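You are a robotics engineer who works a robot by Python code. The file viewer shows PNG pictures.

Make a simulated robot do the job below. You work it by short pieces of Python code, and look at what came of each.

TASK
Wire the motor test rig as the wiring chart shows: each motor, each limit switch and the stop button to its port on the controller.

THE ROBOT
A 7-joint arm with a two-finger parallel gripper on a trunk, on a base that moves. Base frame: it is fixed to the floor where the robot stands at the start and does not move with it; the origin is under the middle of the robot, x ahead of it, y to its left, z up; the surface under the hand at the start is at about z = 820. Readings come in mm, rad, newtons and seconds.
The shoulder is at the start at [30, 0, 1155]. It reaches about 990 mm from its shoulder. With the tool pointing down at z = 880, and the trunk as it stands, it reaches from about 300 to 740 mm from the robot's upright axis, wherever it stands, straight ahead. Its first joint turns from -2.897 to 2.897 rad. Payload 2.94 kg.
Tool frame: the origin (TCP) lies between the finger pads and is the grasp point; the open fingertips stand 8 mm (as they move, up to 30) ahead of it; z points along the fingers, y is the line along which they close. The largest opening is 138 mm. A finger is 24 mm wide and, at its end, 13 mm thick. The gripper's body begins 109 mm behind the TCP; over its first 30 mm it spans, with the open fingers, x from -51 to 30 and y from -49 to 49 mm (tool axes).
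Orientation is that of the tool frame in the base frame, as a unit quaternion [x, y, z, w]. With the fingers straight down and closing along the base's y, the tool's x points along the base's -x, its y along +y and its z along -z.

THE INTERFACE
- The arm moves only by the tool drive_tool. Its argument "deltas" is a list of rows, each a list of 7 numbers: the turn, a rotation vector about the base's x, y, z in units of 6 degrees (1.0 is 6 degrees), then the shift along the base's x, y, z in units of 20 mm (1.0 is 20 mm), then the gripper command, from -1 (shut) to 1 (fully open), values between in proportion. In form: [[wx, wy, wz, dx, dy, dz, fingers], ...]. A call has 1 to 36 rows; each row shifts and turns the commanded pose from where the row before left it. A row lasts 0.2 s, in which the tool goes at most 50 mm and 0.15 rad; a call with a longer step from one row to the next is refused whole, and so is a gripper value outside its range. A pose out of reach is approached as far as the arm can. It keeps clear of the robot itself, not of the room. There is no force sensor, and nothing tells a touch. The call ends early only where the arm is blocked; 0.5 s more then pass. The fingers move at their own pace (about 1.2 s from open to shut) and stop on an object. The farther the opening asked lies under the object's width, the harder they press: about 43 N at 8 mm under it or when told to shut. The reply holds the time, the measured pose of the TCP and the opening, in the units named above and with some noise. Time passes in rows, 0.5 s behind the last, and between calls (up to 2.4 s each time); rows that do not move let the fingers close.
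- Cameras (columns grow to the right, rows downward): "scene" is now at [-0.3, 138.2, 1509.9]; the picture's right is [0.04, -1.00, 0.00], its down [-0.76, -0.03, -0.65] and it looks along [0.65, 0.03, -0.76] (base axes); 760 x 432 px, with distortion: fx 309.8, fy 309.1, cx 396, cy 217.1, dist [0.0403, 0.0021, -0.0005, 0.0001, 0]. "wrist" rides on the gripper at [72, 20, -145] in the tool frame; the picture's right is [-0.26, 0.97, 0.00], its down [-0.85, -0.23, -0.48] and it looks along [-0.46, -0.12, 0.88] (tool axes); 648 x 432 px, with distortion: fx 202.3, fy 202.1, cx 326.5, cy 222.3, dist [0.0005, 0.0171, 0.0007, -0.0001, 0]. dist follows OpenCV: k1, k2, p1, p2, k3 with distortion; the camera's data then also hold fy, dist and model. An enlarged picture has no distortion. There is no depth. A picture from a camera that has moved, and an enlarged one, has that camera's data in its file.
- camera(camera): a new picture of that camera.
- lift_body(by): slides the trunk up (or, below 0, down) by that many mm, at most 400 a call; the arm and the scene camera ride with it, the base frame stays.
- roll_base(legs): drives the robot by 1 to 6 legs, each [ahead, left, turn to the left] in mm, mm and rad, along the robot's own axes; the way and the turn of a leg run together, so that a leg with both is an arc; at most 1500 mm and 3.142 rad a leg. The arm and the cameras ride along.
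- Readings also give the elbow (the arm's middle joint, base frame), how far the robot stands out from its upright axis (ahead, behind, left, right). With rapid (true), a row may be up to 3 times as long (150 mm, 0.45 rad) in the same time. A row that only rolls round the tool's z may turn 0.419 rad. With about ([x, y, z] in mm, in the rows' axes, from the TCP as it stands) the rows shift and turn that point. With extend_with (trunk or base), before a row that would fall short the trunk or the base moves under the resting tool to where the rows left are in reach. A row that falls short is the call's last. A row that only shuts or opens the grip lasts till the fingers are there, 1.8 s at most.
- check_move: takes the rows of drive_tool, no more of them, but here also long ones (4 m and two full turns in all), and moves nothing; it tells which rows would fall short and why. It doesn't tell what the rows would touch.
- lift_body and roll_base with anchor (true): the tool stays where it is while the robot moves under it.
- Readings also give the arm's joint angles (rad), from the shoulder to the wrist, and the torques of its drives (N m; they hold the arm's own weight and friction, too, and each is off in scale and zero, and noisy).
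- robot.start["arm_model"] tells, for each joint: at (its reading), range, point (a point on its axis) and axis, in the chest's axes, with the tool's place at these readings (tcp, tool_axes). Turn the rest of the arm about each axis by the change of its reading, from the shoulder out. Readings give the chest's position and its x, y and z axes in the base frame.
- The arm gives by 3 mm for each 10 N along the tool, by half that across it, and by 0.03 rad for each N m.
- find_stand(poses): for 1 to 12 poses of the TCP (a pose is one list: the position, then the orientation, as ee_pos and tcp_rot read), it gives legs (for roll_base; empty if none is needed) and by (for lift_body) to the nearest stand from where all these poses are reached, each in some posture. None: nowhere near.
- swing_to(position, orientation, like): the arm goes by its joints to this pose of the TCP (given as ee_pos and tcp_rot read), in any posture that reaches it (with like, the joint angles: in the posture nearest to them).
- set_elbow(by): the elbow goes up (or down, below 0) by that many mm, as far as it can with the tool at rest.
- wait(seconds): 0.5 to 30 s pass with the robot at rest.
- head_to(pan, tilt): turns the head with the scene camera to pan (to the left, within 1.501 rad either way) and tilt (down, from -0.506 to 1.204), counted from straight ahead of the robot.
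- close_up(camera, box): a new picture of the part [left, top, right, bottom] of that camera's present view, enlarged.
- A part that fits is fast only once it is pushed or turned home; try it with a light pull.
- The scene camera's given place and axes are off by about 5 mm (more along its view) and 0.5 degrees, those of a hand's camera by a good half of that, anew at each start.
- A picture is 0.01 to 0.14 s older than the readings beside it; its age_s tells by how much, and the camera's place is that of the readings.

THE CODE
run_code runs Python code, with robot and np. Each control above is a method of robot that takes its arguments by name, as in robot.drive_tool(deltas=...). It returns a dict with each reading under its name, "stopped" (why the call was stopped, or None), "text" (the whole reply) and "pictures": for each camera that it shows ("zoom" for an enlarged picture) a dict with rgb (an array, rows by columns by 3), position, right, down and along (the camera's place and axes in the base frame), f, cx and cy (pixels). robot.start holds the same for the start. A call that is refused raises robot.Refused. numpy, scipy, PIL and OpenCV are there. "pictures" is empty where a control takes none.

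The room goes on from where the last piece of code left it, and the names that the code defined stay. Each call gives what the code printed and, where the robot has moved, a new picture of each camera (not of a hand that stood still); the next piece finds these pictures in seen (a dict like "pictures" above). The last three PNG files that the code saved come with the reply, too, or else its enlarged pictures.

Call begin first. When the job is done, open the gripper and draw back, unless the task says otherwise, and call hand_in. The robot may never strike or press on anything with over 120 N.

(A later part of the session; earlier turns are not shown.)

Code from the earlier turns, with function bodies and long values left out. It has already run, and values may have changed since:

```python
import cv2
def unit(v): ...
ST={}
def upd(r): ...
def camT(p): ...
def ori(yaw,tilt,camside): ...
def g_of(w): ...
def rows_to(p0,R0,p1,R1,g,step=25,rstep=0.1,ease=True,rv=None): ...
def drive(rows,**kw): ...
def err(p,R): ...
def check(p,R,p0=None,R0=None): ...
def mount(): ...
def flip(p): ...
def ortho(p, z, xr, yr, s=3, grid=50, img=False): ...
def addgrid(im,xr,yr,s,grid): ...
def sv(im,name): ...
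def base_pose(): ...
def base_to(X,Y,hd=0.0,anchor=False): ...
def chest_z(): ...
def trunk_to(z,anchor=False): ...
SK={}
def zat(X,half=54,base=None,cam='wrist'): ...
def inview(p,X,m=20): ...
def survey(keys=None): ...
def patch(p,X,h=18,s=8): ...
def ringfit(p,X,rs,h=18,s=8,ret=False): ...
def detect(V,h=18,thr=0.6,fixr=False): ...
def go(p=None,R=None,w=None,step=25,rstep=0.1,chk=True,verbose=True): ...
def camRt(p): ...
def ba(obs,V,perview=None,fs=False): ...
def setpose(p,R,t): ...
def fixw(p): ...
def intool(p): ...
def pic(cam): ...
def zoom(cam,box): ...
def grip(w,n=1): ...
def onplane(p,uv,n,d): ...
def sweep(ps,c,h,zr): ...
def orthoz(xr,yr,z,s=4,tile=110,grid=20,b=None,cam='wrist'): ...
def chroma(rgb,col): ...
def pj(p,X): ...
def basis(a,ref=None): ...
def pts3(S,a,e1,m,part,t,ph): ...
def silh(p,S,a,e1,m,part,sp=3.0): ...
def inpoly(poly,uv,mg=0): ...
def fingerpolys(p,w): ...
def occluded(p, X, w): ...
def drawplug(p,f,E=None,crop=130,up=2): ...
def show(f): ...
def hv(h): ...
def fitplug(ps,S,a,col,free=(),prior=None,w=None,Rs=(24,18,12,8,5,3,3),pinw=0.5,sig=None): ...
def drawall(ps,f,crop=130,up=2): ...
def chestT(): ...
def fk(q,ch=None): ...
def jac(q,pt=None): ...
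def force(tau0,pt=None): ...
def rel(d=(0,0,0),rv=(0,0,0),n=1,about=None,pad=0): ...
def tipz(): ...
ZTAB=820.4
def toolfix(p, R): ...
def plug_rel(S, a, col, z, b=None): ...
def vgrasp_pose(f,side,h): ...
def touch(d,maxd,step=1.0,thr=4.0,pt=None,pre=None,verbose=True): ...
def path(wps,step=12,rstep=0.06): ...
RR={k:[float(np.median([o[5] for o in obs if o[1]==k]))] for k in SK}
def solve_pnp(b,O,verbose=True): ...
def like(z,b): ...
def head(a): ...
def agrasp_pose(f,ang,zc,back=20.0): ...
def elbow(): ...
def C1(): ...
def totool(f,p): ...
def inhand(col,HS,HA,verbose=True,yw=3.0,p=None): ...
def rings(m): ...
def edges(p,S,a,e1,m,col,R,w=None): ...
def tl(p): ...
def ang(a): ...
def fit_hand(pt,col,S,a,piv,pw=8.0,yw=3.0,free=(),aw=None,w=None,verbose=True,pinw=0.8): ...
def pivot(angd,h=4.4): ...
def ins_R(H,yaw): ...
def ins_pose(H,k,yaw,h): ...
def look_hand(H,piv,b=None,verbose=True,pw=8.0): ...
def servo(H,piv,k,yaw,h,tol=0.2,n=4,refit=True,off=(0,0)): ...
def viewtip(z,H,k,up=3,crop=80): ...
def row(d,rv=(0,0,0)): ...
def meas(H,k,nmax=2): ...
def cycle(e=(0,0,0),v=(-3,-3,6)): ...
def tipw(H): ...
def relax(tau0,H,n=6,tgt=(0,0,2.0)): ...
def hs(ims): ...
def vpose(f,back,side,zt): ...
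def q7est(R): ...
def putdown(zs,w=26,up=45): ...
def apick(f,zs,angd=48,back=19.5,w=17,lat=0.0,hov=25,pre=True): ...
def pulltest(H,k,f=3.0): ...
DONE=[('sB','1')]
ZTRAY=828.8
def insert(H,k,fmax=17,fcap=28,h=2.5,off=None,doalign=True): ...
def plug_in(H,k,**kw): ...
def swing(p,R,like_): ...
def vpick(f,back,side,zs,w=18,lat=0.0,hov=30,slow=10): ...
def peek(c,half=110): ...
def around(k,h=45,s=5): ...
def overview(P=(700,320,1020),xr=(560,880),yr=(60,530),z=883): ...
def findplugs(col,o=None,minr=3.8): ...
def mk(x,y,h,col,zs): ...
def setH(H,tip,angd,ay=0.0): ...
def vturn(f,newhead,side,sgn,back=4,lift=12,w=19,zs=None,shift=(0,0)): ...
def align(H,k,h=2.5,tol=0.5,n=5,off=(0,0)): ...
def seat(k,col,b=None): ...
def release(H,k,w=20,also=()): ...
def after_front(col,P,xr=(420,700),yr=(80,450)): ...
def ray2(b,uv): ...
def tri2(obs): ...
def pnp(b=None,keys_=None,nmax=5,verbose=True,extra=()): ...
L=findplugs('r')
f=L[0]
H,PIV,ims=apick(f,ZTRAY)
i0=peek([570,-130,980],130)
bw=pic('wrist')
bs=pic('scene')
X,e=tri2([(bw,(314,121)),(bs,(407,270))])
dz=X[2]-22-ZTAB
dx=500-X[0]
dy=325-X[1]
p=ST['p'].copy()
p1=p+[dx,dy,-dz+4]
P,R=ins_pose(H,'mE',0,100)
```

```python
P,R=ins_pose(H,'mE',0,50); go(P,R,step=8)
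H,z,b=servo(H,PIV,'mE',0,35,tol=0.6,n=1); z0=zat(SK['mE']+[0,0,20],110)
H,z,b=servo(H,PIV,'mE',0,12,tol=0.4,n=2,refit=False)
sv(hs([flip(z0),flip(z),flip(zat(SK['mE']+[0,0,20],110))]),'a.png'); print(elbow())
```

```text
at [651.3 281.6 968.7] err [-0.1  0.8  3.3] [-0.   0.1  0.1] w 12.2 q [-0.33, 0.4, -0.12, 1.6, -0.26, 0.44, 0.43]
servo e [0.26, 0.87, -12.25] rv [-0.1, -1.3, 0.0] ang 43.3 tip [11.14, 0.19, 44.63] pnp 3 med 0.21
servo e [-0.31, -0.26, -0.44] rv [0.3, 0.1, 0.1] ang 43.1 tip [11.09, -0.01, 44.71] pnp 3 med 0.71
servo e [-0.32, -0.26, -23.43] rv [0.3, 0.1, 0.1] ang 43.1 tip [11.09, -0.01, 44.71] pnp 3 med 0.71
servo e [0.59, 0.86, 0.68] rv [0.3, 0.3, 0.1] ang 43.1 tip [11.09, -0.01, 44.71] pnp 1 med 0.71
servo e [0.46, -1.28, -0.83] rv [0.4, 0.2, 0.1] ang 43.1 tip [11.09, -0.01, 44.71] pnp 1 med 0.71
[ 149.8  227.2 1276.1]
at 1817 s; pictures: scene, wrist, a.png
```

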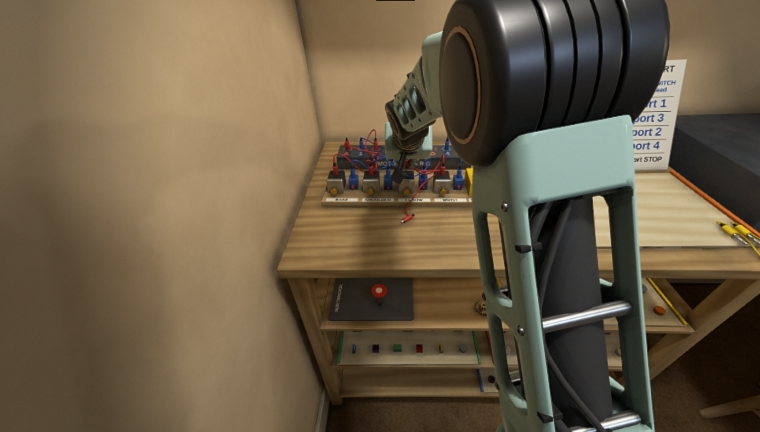

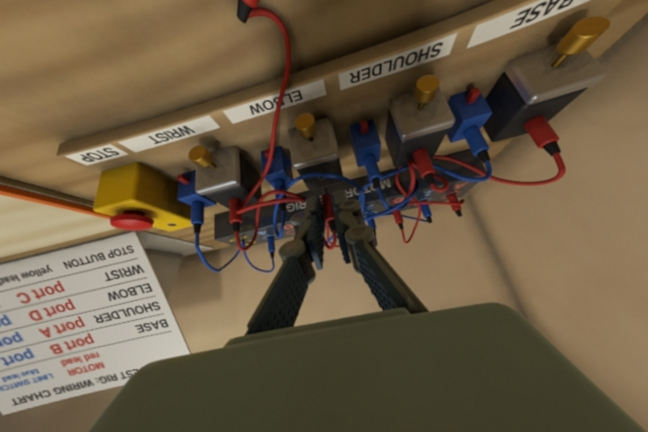

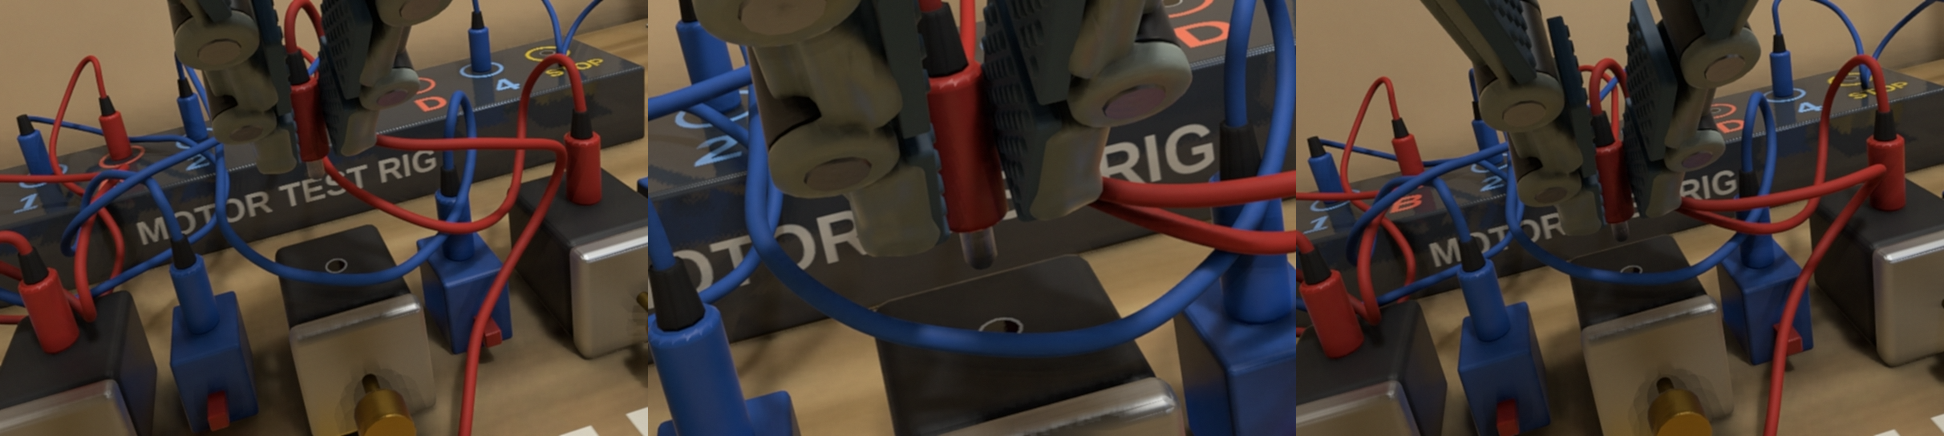

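```python
e=meas(H,'mE')[0]; print(e)
rel([-3-e[0],-e[1],4-e[2]],n=3); tau0=ST['tau'].copy()
rel([-28,0,0],n=7); z0=zat(SK['mE']+[-10,0,10],90); print(force(tau0,tipw(H)))
robot.wait(seconds=1.0)
rel([31,0,0],n=6); z1=zat(SK['mE']+[0,0,10],90)
sv(hs([flip(z0),flip(z1)]),'a.png'); e,z,b=meas(H,'mE'); print(e,b.get('pnp'))
```

```text
[-0.5  1.3 12.8]
[-0.9 -0.1  2. ]
[-0.4 -0.6  4.1] 2
at 1822 s; pictures: scene, wrist, a.png
```

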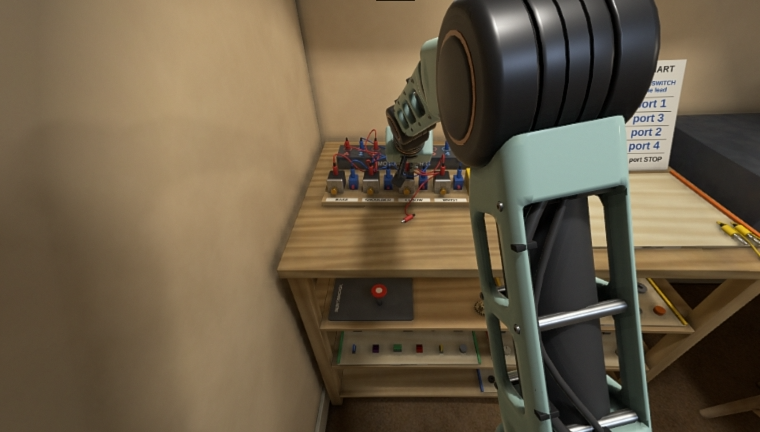

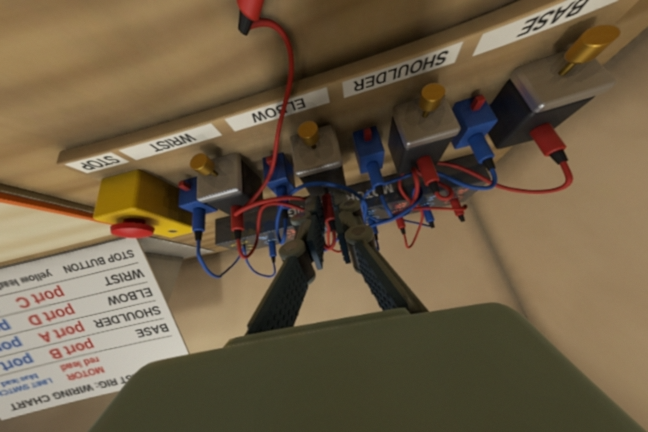

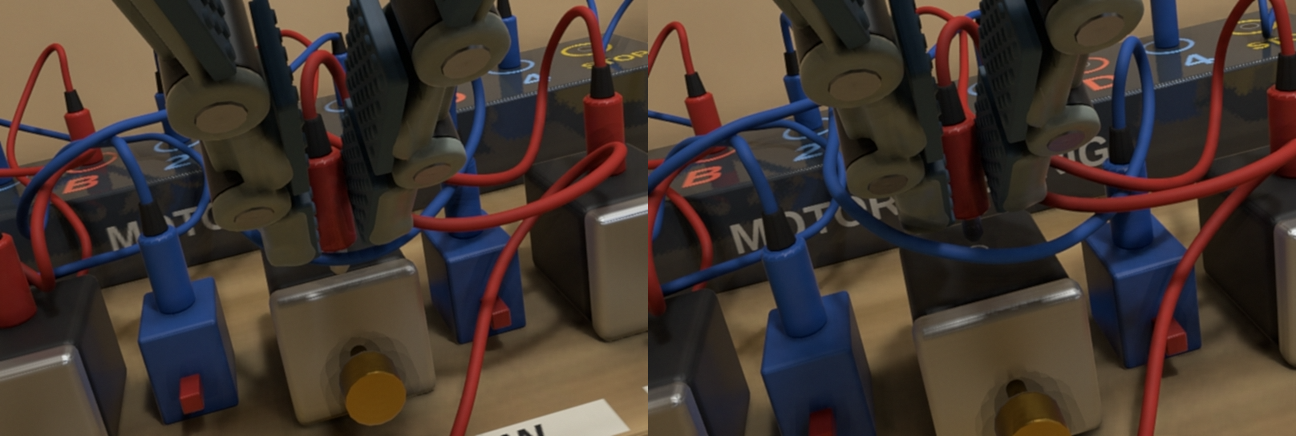

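```python
FORCE={'D','S','st'}
b=pnp(); print(b['tp']+b['tR']@H['tip']-SK['mE'])
def ringview(H,k,b=None,half=14):
    b=b or pnp(verbose=False); z=like(zat(b['tp']+b['tR']@H['S'],base=b),b)
    c=np.ravel(pj(z,SK[k])); S=5; h=54
    im=cv2.warpAffine(z['rgb'],np.array([[S,0,270-S*c[0]],[0,S,200-S*c[1]]]),(540,480),flags=cv2.INTER_CUBIC); im=np.clip(im.astype(float)*1.8,0,255).astype(np.uint8)
    for t in np.radians(np.arange(0,360,15)):
        u=(np.ravel(pj(z,SK[k]+np.mean(RR[k])*np.array([np.cos(t),np.sin(t),0])))-c)*S+[270,200]; cv2.circle(im,(int(round(u[0])),int(round(u[1]))),1,(0,255,0),-1)
    u=(np.ravel(pj(z,b['tp']+b['tR']@H['tip']))-c)*S+[270,200]; cv2.circle(im,(int(round(u[0])),int(round(u[1]))),2,(255,255,0),-1)
    return im[::-1,::-1]
print(RR['mE']); sv(ringview(H,'mE',b),'a.png')
```

```text
pnp ['st', 'S'] dt [0.26, -1.1, 0.57] dr [-0.04, 0.03, -0.03] res 0.09 tp-ee [0.8, -0.5, -1.0]
[-0.3 -0.6  4. ]
[3.65]
at 1822 s; pictures: a.png
```

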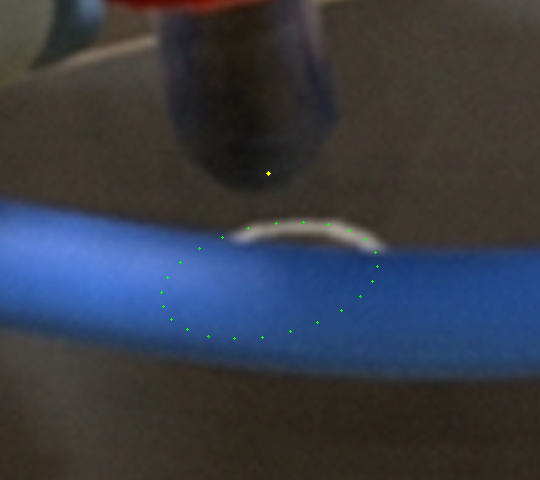

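```python
H=setH(H,[11.09,0.3,44.71],43.1,0.3)
ok=plug_in(H,'mE',fcap=24); print(ok)
```

```text
align [0.14, 0.35, 2.69] 1
(1.1 -0.5 0.4|-1 -0 1) (0.2 0.4 -0.2|-1 -0 1) (2.3 -1.2 -1.9|-0 0 1) (1.8 -0.6 -2.4|-1 -0 3) (0.9 0.1 -2.8|-1 -0 5) (0.9 0.2 -3.1|-1 -0 5) (1.4 -0.4 -4.5|-2 0 7) (1.4 -0.4 -4.8|-2 0 8) (1.6 -0.7 -5.1|-0 0 8) (1.8 -0.3 -5.2|-1 0 11) (1.6 -0.5 -5.7|-1 -0 12) (2.4 -1.4 -6.7|-1 -0 14) (2.0 -1.0 -10.2|-1 -0 11) (2.0 -0.9 -10.2|-2 -0 14) (1.9 -0.7 -10.4|-2 -0 15) (2.7 -1.3 -10.7|-3 -1 18)
seated
pull [np.float64(14.1), np.float64(8.5), np.float64(4.5), np.float64(4.8), np.float64(1.4), np.float64(-1.3), np.float64(-2.6), np.float64(-2.4), np.float64(-7.7)] depth -10.72 -> -10.57
holds True
True
at 1833 s; pictures: scene, wrist, a.png
```

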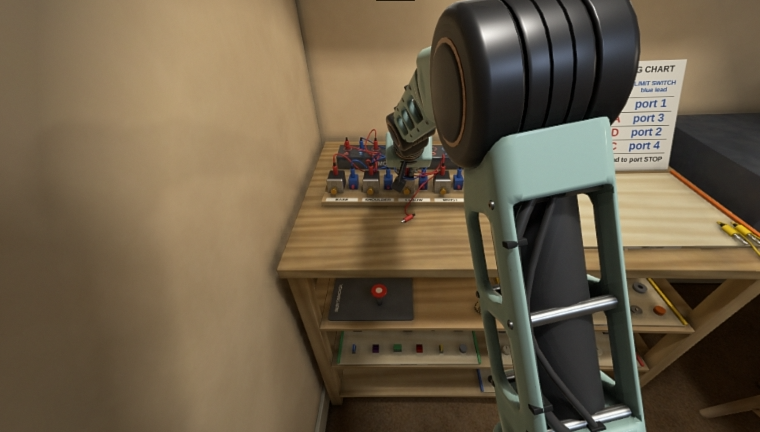

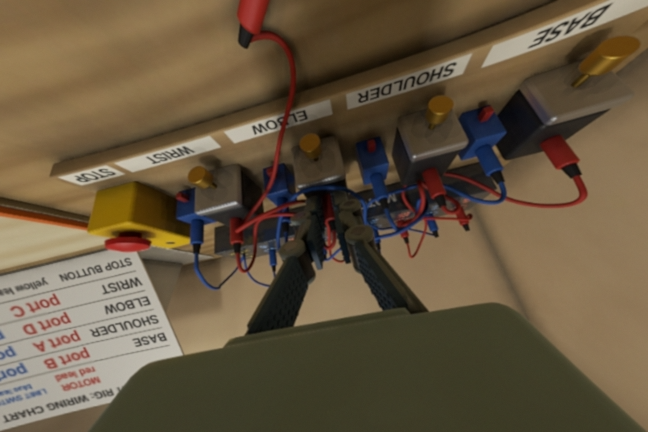

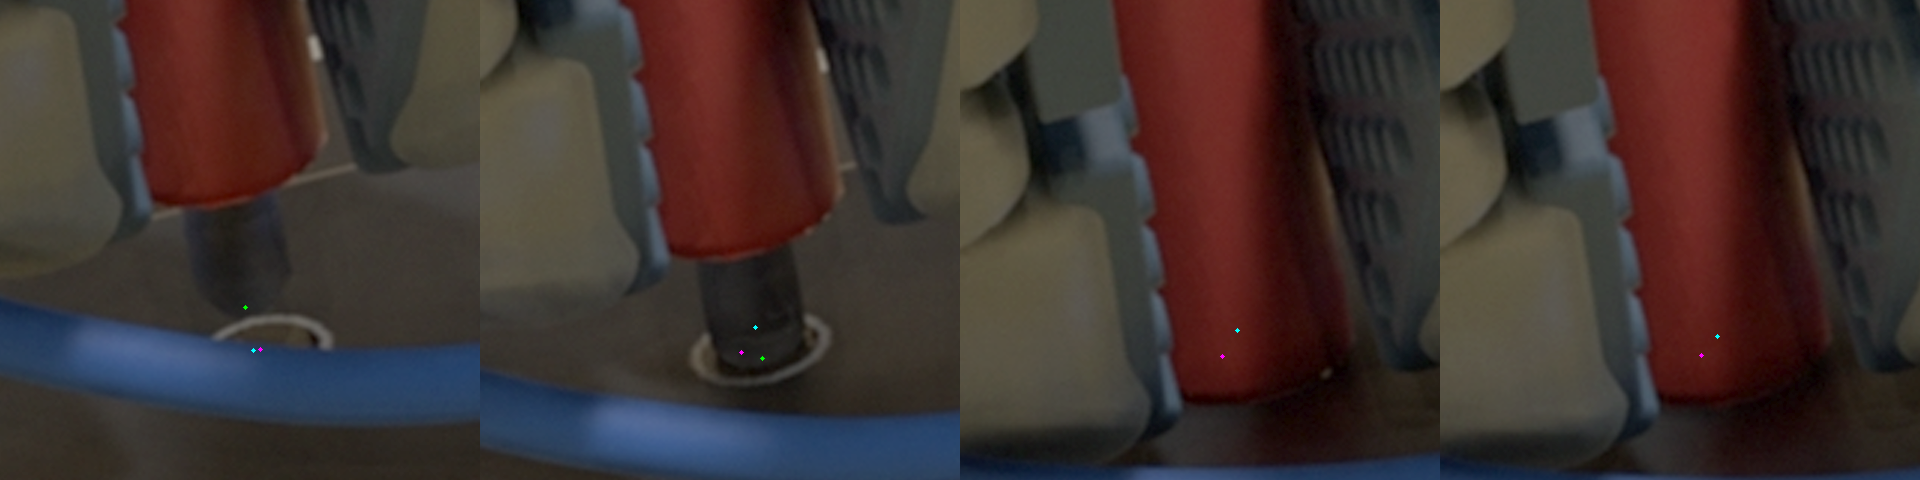

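```python
ims=release(H,'mE',w=17); sv(hs(ims),'a.png'); FORCE=set()
L=after_front('r',[520,280,960],yr=(150,420))
```

```text
relaxed [ 0.2 -0.1  1.3]
width 17.7
seat mE gap -0.2 dxy [-0.01, -0.41] n 118 med 0.52 pnp 1
at [ 560.2  280.9 1040.5] err [-0.2 -0.9 -0.5] [ 0.1 -0.1 -0.1] w 17.6 q [-0.28, 0.4, -0.09, 1.21, -0.02, 1.28, 0.2]
chest 1096.4 tcp [ 559.8  281.  1040.2]
at [519.6 279.6 961. ] err [ 0.4  0.4 -1. ] [-0.2  0.4 -0.2] w 129.4 q [-0.22, 0.73, -0.04, 1.26, 0.06, 1.32, 0.16]
plug 0 [663.5 196. ] head -88.4 area 284 len 32.6
plug 1 [553.9 281.1] head 133.4 area 320 len 26.2
at 1845 s; pictures: scene, wrist, a.png, c.png
```

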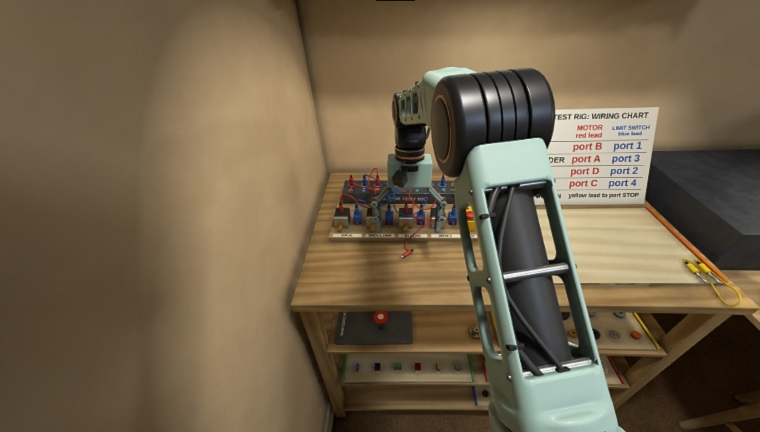

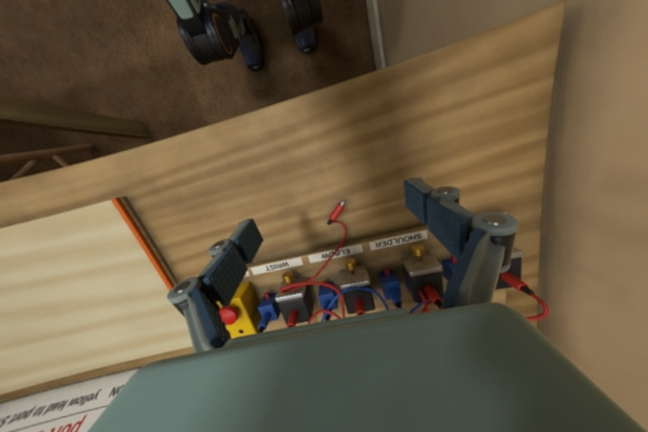

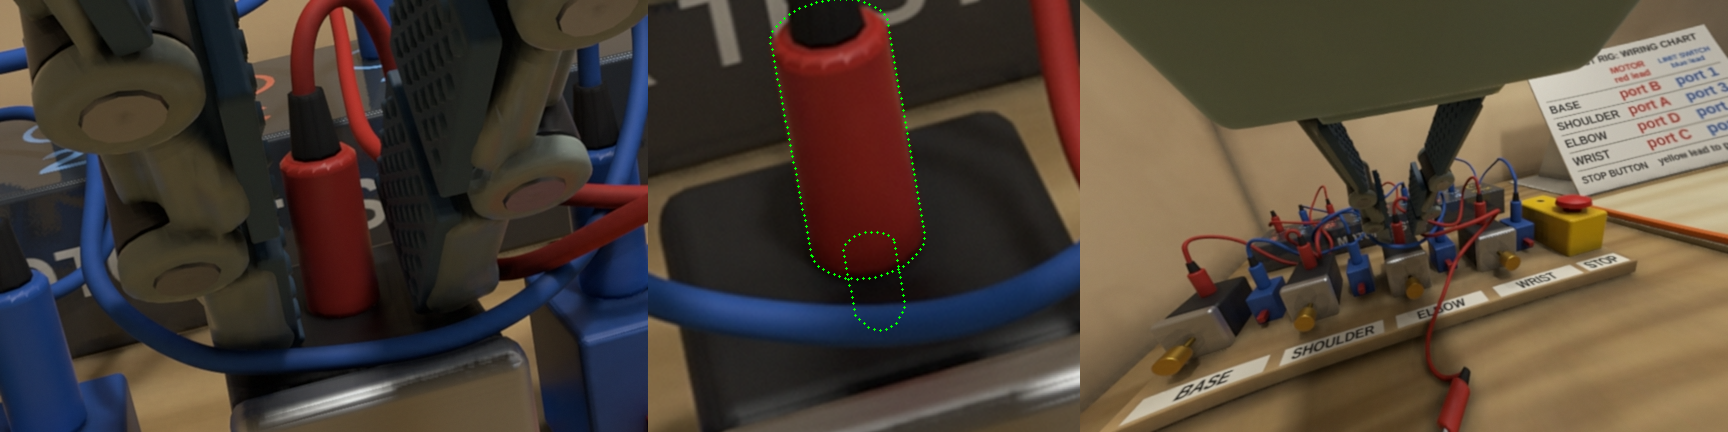

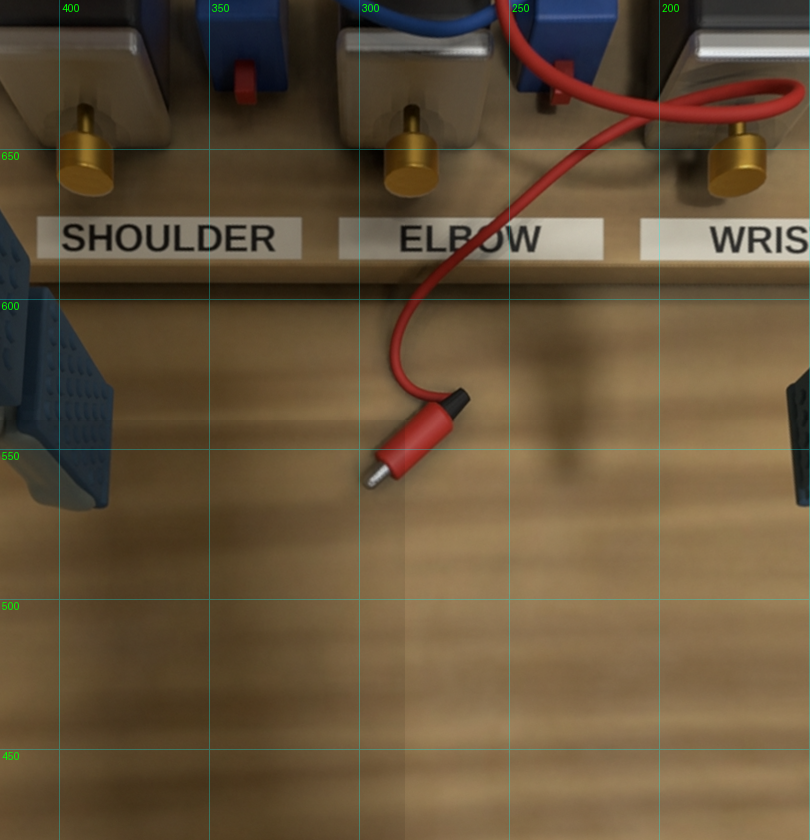

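```python
L=vturn(L[1],-85,+1,+1,back=2,shift=(-45,-75))
```

```text
at [548.  286.3 907.8] err [-1.6  2.8 -0.9] [-0.5 -0.2  0.5] w 18.4 q [-0.35, 0.76, -0.22, 1.39, 0.19, 1.02, 0.91]
S [544.59, 291.42, 826.33] a [-0.679, 0.734, 0.001] head 132.8 n 160 med 0.94 {'rb': 5.95, 'Lb': 26.07, 'rp': 2.66, 'Lp': 9.31, 'ct': 1.78, 'rt': 1.67, 'rr': 3.7}
corr [ 0.4 -2.8  0.5] [ 0.   0.1 -0.8]
touch [(1.5, 0.6, 832.2), (3.0, 0.1, 830.3), (4.5, 0.3, 829.2), (6.0, 0.6, 828.4), (7.5, 0.2, 827.0), (9.0, -0.1, 824.5), (10.5, -0.1, 824.3), (12.0, 4.5, 824.1)]
contact height 3.7
width 11.4
turn 142.24236113700172
[0.27, 0.76, 0.37, 1.58, -0.33, 0.86, -1.44] [526.9 156.8 861.4]
touch [(1.0, 0.2, 825.9), (2.0, 0.3, 824.4), (3.0, 0.2, 822.9), (4.0, 0.3, 822.4), (5.0, 1.8, 822.9), (6.0, 5.6, 822.9)]
width 26.5
at 1869 s; pictures: scene, wrist, a.png
```

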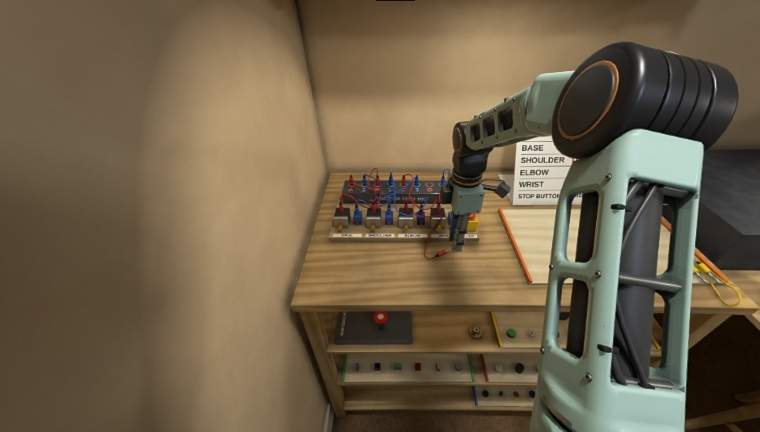

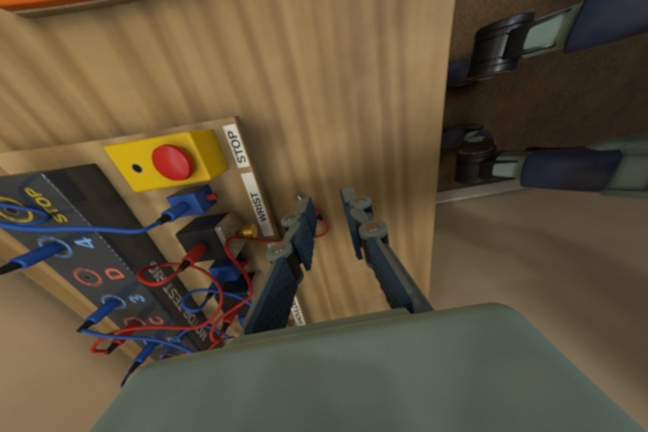

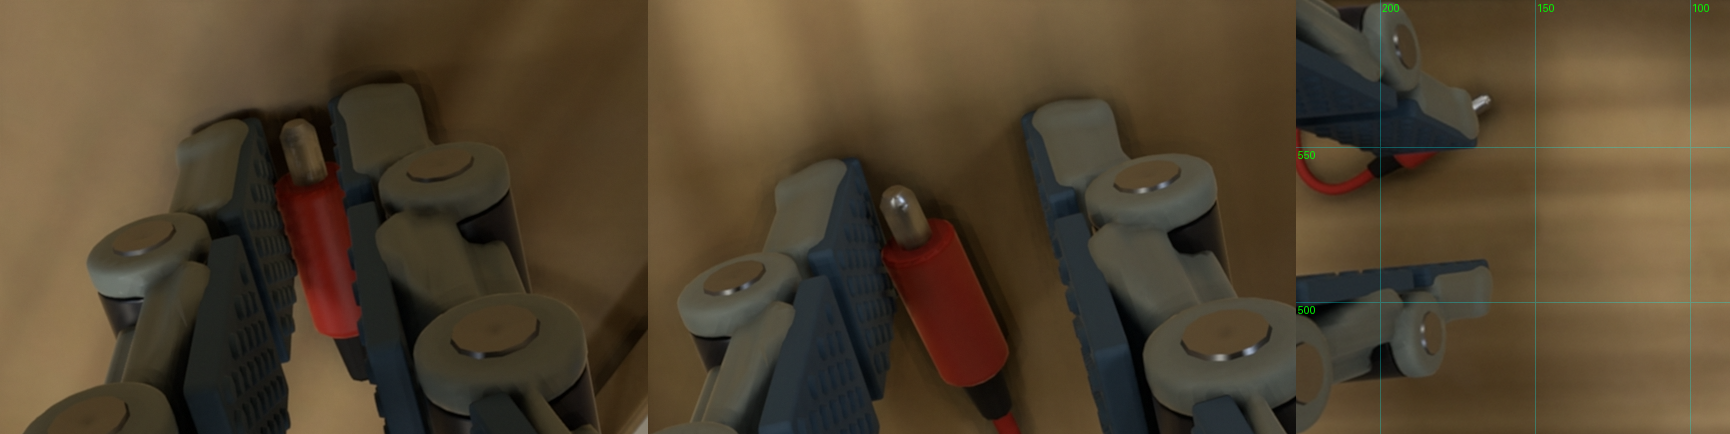

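```python
go([550,185,950],ori(100,-10,-1),w=120,step=15); c=ST['p']
im=orthoz((490,660),(100,300),ZTAB+6,s=3.5,tile=110,grid=50); L=findplugs('r'); sv(im,'a.png')
```

```text
at [549.9 184.2 952.7] err [ 0.1  0.8 -2.7] [ 0.1 -0.1  0. ] w 119.5 q [0.11, 0.68, 0.35, 1.44, -0.44, 1.1, -1.37]
plug 0 [555.6 183.5] head -58.1 area 309 len 25.7
at 1871 s; pictures: scene, wrist, a.png
```

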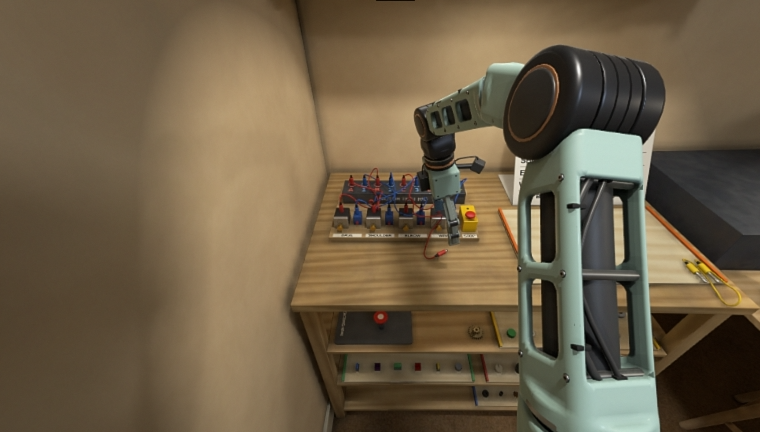

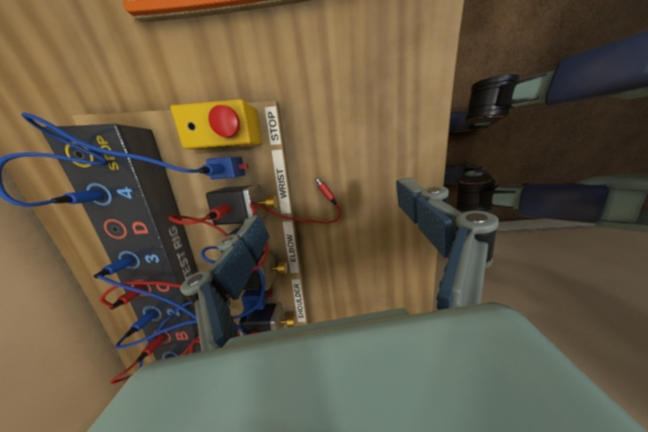

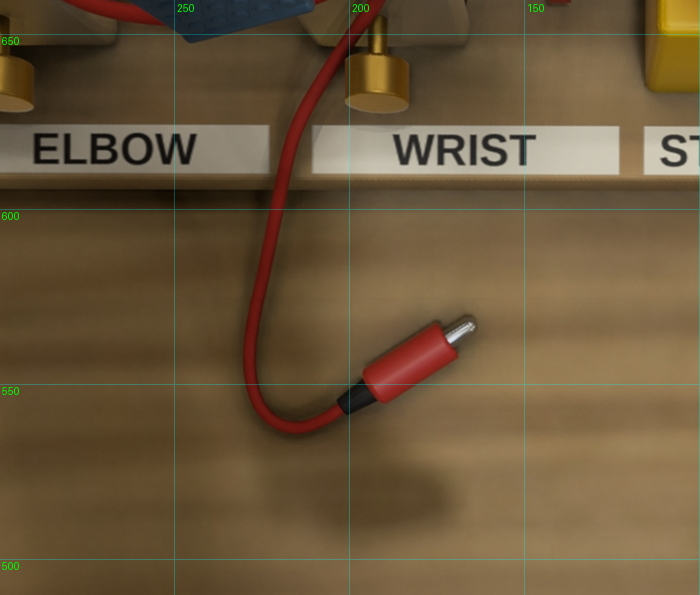

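```python
f=L[0]
go([545,200,945],ori(122,-25,-1),w=24,step=15); print(elbow())
H,PIV,ims=apick(f,ZTAB,back=19.5)
sv(hs(ims),'a.png')
```

```text
at [546.5 201.4 943.9] err [-1.5 -1.4  1.1] [ 0.1 -0.1  0.2] w 23.9 q [-0.04, 0.6, 0.29, 1.65, -0.75, 0.94, -1.38]
[ 211.6  185.7 1375.8]
at [543.1 199.6 912.5] err [ 2.9 -0.7 -0.5] [-0.2  0.3 -0.3] w 21.9 q [-0.37, 0.7, 0.07, 1.78, -1.19, 0.97, -0.83]
elbow [ 223.6  263.5 1347.3]
S [562.99, 173.23, 826.35] a [0.541, -0.841, -0.0] head -57.2 n 103 med 0.23 {'rb': 5.95, 'Lb': 26.07, 'rp': 2.66, 'Lp': 9.31, 'ct': 1.78, 'rt': 1.67, 'rr': 3.7}
corr [-1.6  1.2  1.9] [-0.  -0.   1.1]
S [562.4, 171.87, 826.34] a [0.547, -0.837, -0.0] head -56.9 n 144 med 0.46 {'rb': 5.95, 'Lb': 26.07, 'rp': 2.66, 'Lp': 9.31, 'ct': 1.78, 'rt': 1.67, 'rr': 3.7}
corr [0.6 0.4 0.1] [ 0.1 -0.1  0.3]
touch [(1.0, 0.3, 825.5), (2.0, 0.3, 824.8), (3.0, -0.1, 823.1), (4.0, -1.2, 822.9), (5.0, 3.0, 821.3)]
width 12.0
contact height 0.28 table-based S [3.88, 0.55, 37.39] ang 42.0
hand S [3.52, 0.38, 37.49] ang 41.3 ay 0.83 tip [9.66, 0.52, 44.49] pivoff -0.0 back 18.6 n 73 med 0.67 {}
hand S [3.88, 0.4, 37.36] ang 42.48 ay 0.56 tip [10.17, 0.49, 44.23] pivoff 0.02 back 18.7 n 98 med 0.25 {}
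at 1885 s; pictures: scene, wrist, a.png
```

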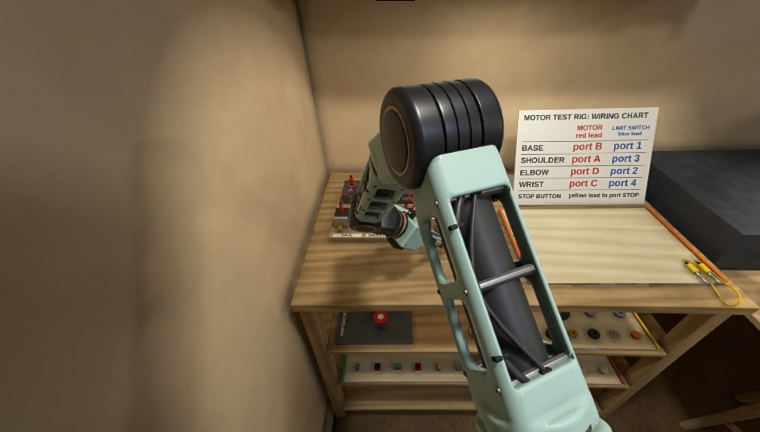

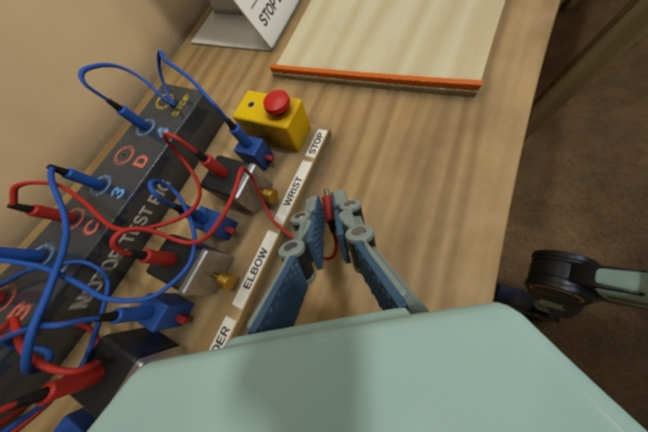

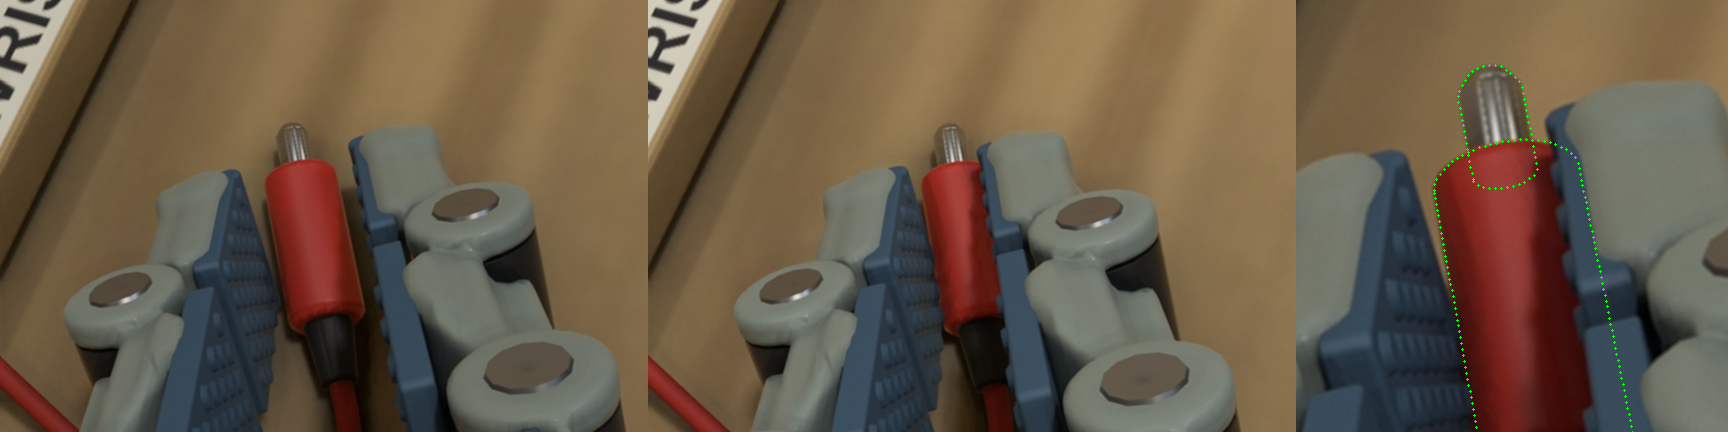

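```python
path([([545,205,980],ori(110,-25,-1)),([580,225,1060],ori(55,-5,-1))],step=12,rstep=0.07); z0=peek([660,230,930],60)
path([([610,240,1100],ori(20,12,-1)),([645,250,1125],ori(0,35,-1))],step=12,rstep=0.07)
z=peek([700,230,930],60); z2=zat(np.array([720,230,920.]),100)
sv(hs([z0[:,100:660],z[:,100:660],flip(z2)]),'a.png'); print(elbow())
```

```text
at [ 581.6  224.1 1059.3] err [-1.6  0.9  0.7] [-0.1  0.1  0. ] w 12.0 q [-0.02, 0.75, 0.22, 0.95, -0.21, 1.52, -0.75]
at [ 643.4  251.4 1125.2] err [ 1.6 -1.4 -0.2] [ 0.  -0.3 -0.1] w 12.0 q [-0.15, 0.4, 0.02, 1.46, -0.16, 0.69, 0.26]
[ 148.5  190.5 1412.7]
at 1895 s; pictures: scene, wrist, a.png
```

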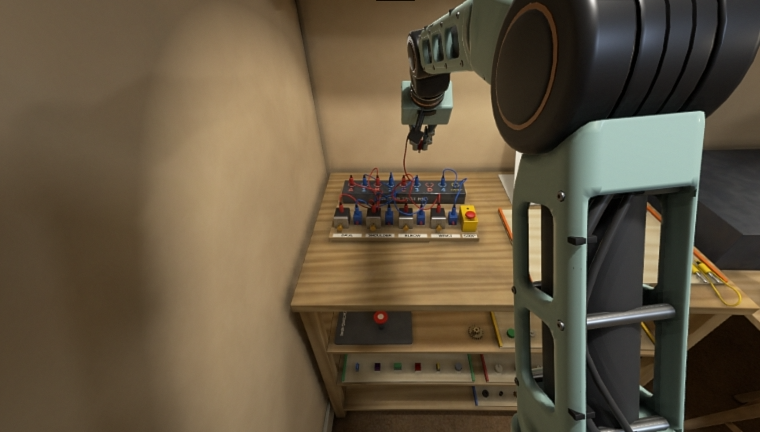

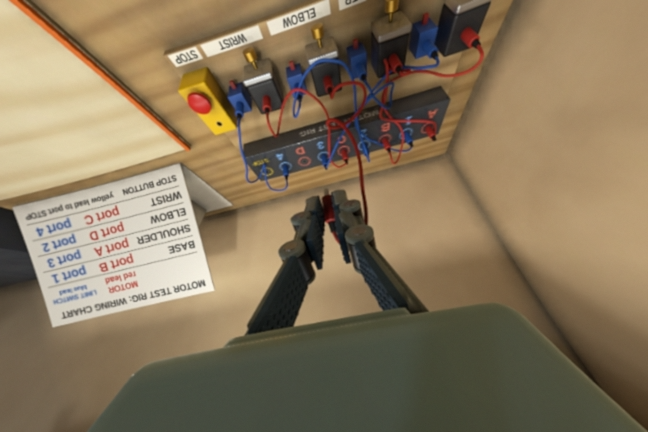

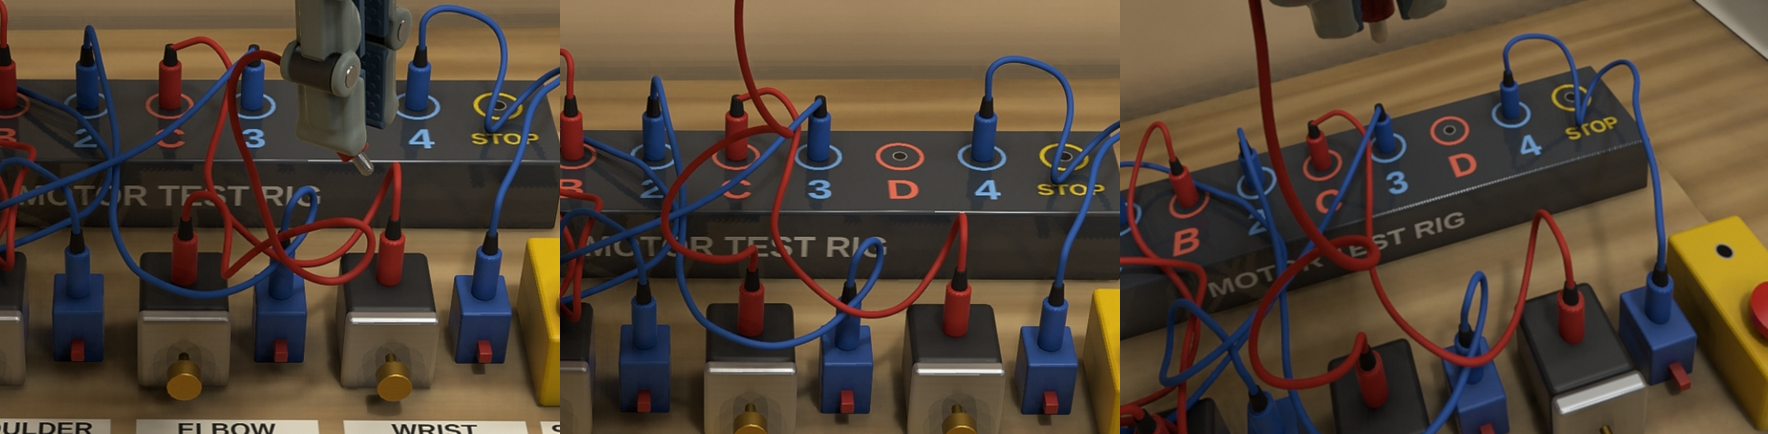

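```python
P,R=ins_pose(H,'D',0,130)
base_to(22,165,anchor=True)
go([735,215,1090],R,step=10)
trunk_to(980,anchor=True)
P,R=ins_pose(H,'D',0,60); go(P,R,step=8); z0=zat(SK['D']+[0,0,30],140)
H,z,b=servo(H,PIV,'D',0,22,tol=0.4,n=3)
sv(hs([flip(z0),flip(z),flip(zat(SK['D']+[0,0,20],140))]),'a.png'); print(elbow())
```

```text
base (array([ 20.5, 167.4]), -0.0050000000000000044) tcp [ 642.6  251.6 1125.8]
at [ 734.4  214.2 1088.5] err [0.6 0.8 1.5] [-0.1 -0.1 -0. ] w 12.0 q [-0.1, 0.41, -0.01, 1.62, -0.18, 0.38, 0.23]
chest 981.6 tcp [ 734.7  213.9 1090.4]
at [793.3 202.4 981.5] err [-0.5 -0.2  1.1] [ 0.1 -0.   0. ] w 11.8 q [-0.05, 0.56, 0.02, 1.36, -0.13, 0.49, 0.15]
servo e [-0.41, -0.42, -37.38] rv [0.7, -0.9, 0.0] ang 43.3 tip [10.4, 0.13, 43.87] pnp 3 med 0.27
servo e [-0.19, -0.79, 0.03] rv [-0.2, 0.1, 0.0] ang 43.1 tip [10.31, 0.1, 43.94] pnp 3 med 0.48
servo e [-0.11, 0.45, -0.89] rv [-0.1, 0.2, 0.0] ang 43.0 tip [10.3, 0.09, 43.97] pnp 3 med 0.5
servo e [-0.25, 0.4, 0.09] rv [-0.1, 0.1, 0.0] ang 43.1 tip [10.31, 0.09, 43.95] pnp 3 med 0.49
[ 277.   178.3 1263.9]
at 1909 s; pictures: scene, wrist, a.png
```

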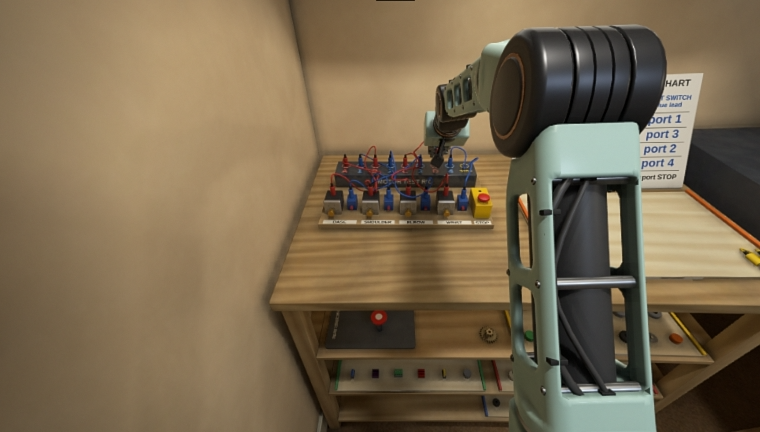

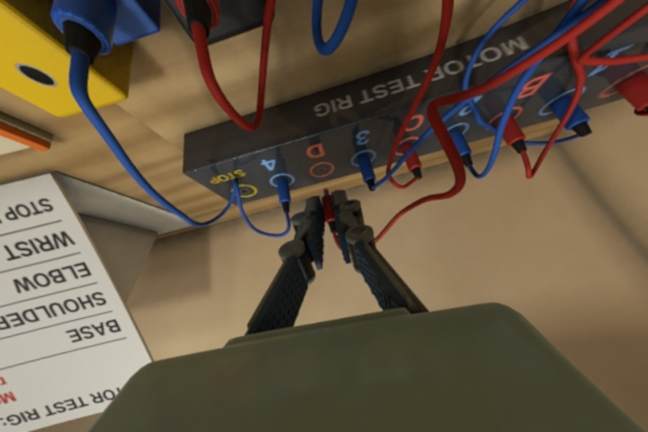

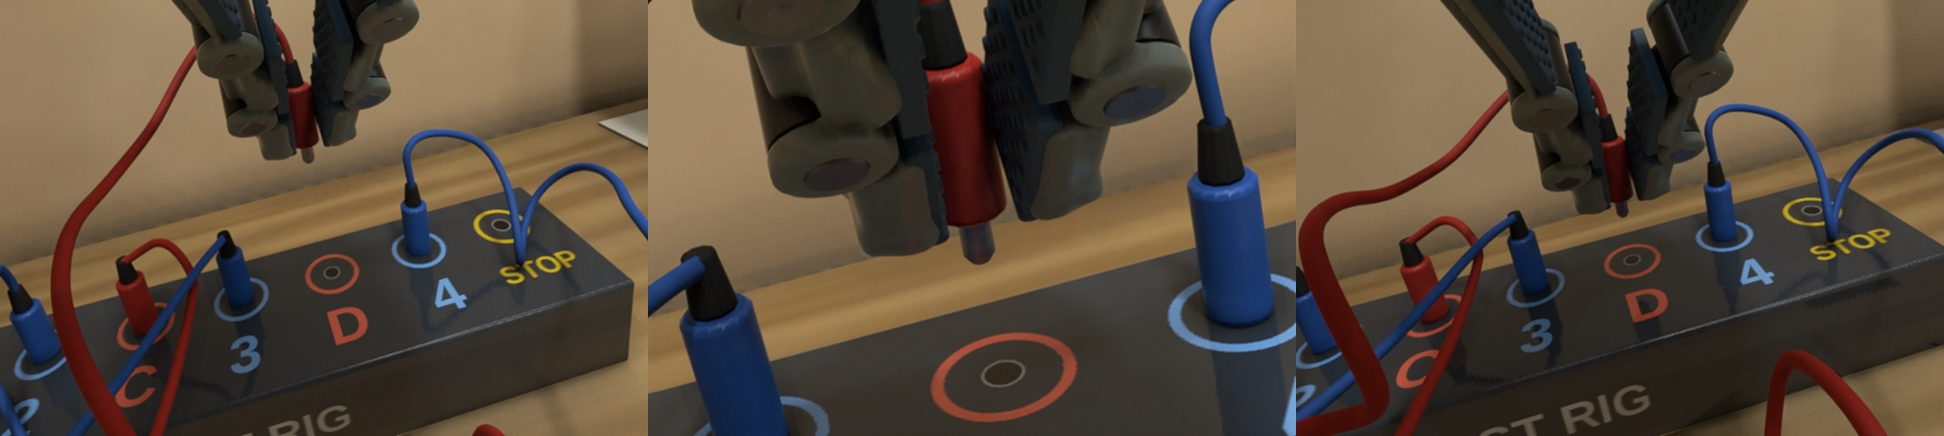

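```python
ok=plug_in(H,'D',fcap=24); print(ok)
```

```text
align [-0.49, -0.85, 2.46] 2
align [-0.13, -0.14, 2.05] 2
(0.4 -0.1 0.3|1 0 -1) (0.7 -0.2 -0.5|1 0 -0) (0.8 -0.2 -1.3|0 0 1) (0.8 -0.2 -1.9|-0 0 3) (0.8 -0.2 -2.8|-0 0 4) (0.8 -0.2 -3.2|-3 0 6) (0.8 -0.2 -4.2|-0 -1 6) (0.8 -0.1 -4.4|-1 -1 8) (0.8 -0.2 -4.7|-1 -2 9) (0.8 -0.1 -5.1|-2 -2 10) (0.8 -0.2 -5.3|-3 -0 12) (1.0 -0.1 -8.9|-2 -0 10) (1.9 -0.7 -10.2|-0 0 9) (1.1 -0.1 -9.8|-3 -0 13) (0.9 -0.1 -9.8|1 -0 13) (0.9 -0.1 -9.6|-1 -0 15) (1.2 -0.2 -9.8|-3 1 18)
seated
pull [np.float64(13.7), np.float64(11.2), np.float64(6.1), np.float64(3.2), np.float64(2.2), np.float64(2.5), np.float64(-0.9), np.float64(-3.4)] depth -9.8 -> -9.89
holds True
True
at 1922 s; pictures: scene, wrist, a.png
```

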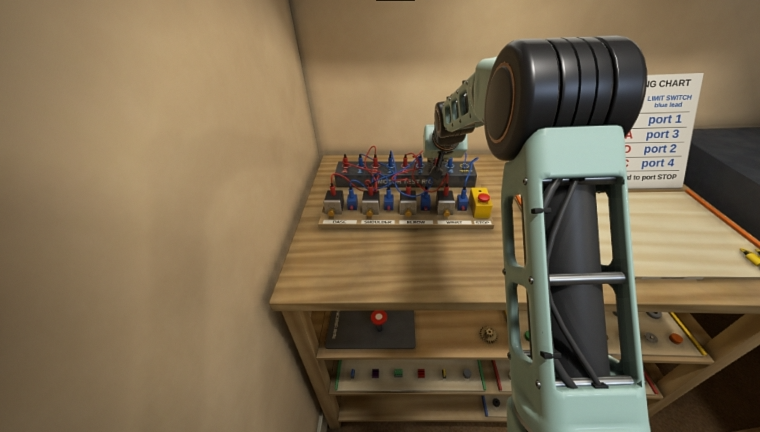

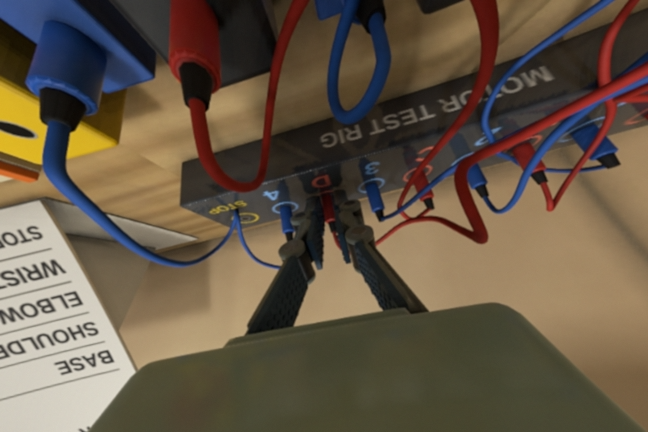

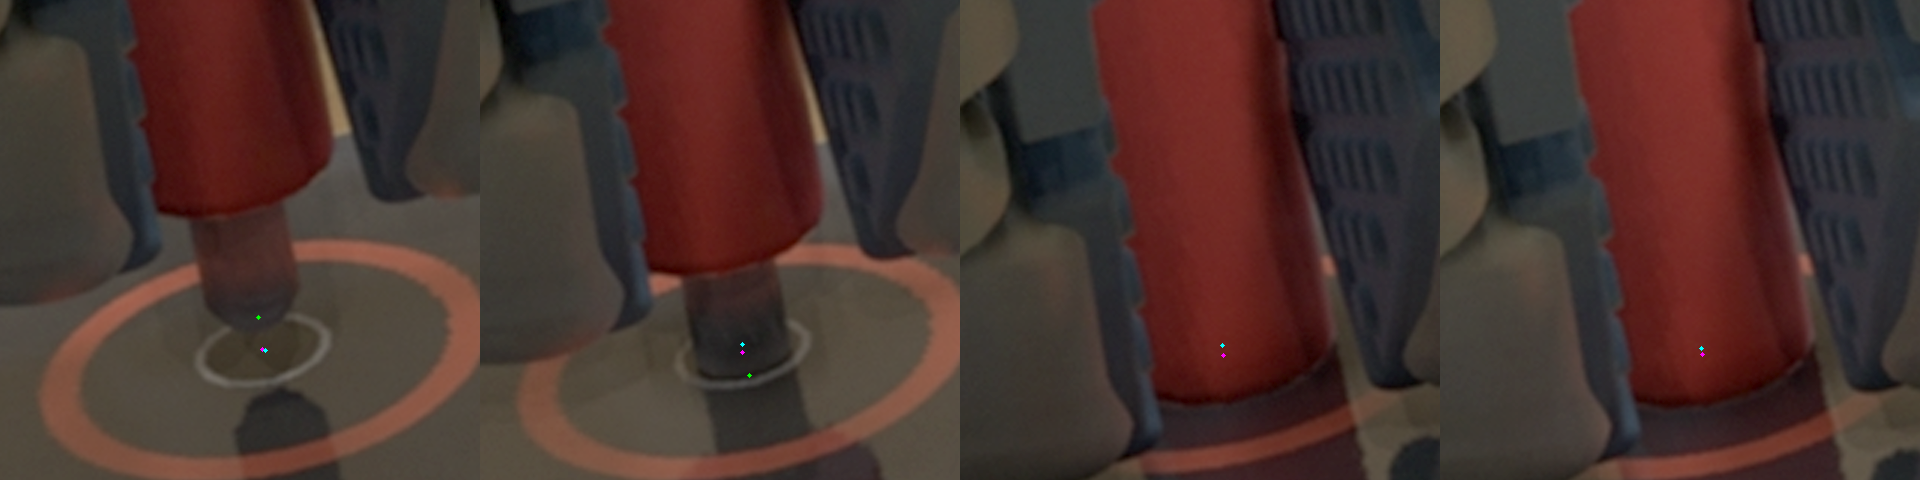

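```python
ims=release(H,'D',w=17); DONE.append(('mE','D'))
sv(hs(ims),'a.png')
go([730,170,1060],ori(0,25,-1),step=15); trunk_to(1120,anchor=True)
sv(overview((720,150,1030),yr=(30,400)),'b.png'); print(DONE)
b1=pnp(); zA=like(zat(np.array([800,120,910.]),100,b1),b1); sv(zA['rgb'],'c.png')
```

```text
relaxed [-0.6  0.3  2.8]
width 16.4
seat D gap -0.57 dxy [0.05, -0.03] n 138 med 0.75 pnp 1
at [ 729.1  169.3 1060.4] err [ 0.9  0.7 -0.4] [-0.2 -0.1 -0. ] w 16.4 q [0.04, 0.54, 0.06, 1.03, -0.04, 1.13, 0.03]
chest 1117.0 tcp [ 729.5  168.1 1059.9]
at [ 719.1  149.1 1029.1] err [0.9 0.9 0.9] [ 0.2 -0.1 -0.3] w 138.0 q [0.04, 1.05, 0.06, 0.52, -0.06, 1.61, -0.02]
[('sB', '1'), ('mB', 'B'), ('mS', 'A'), ('sE', '2'), ('mW', 'C'), ('sS', '3'), ('sW', '4'), ('mE', 'D')]
pnp ['st', 'S'] dt [0.78, -0.17, -0.75] dr [-0.01, 0.01, 0.11] res 0.13 tp-ee [0.3, 0.8, -0.8]
at 1934 s; pictures: scene, wrist, a.png, b.png, c.png
```

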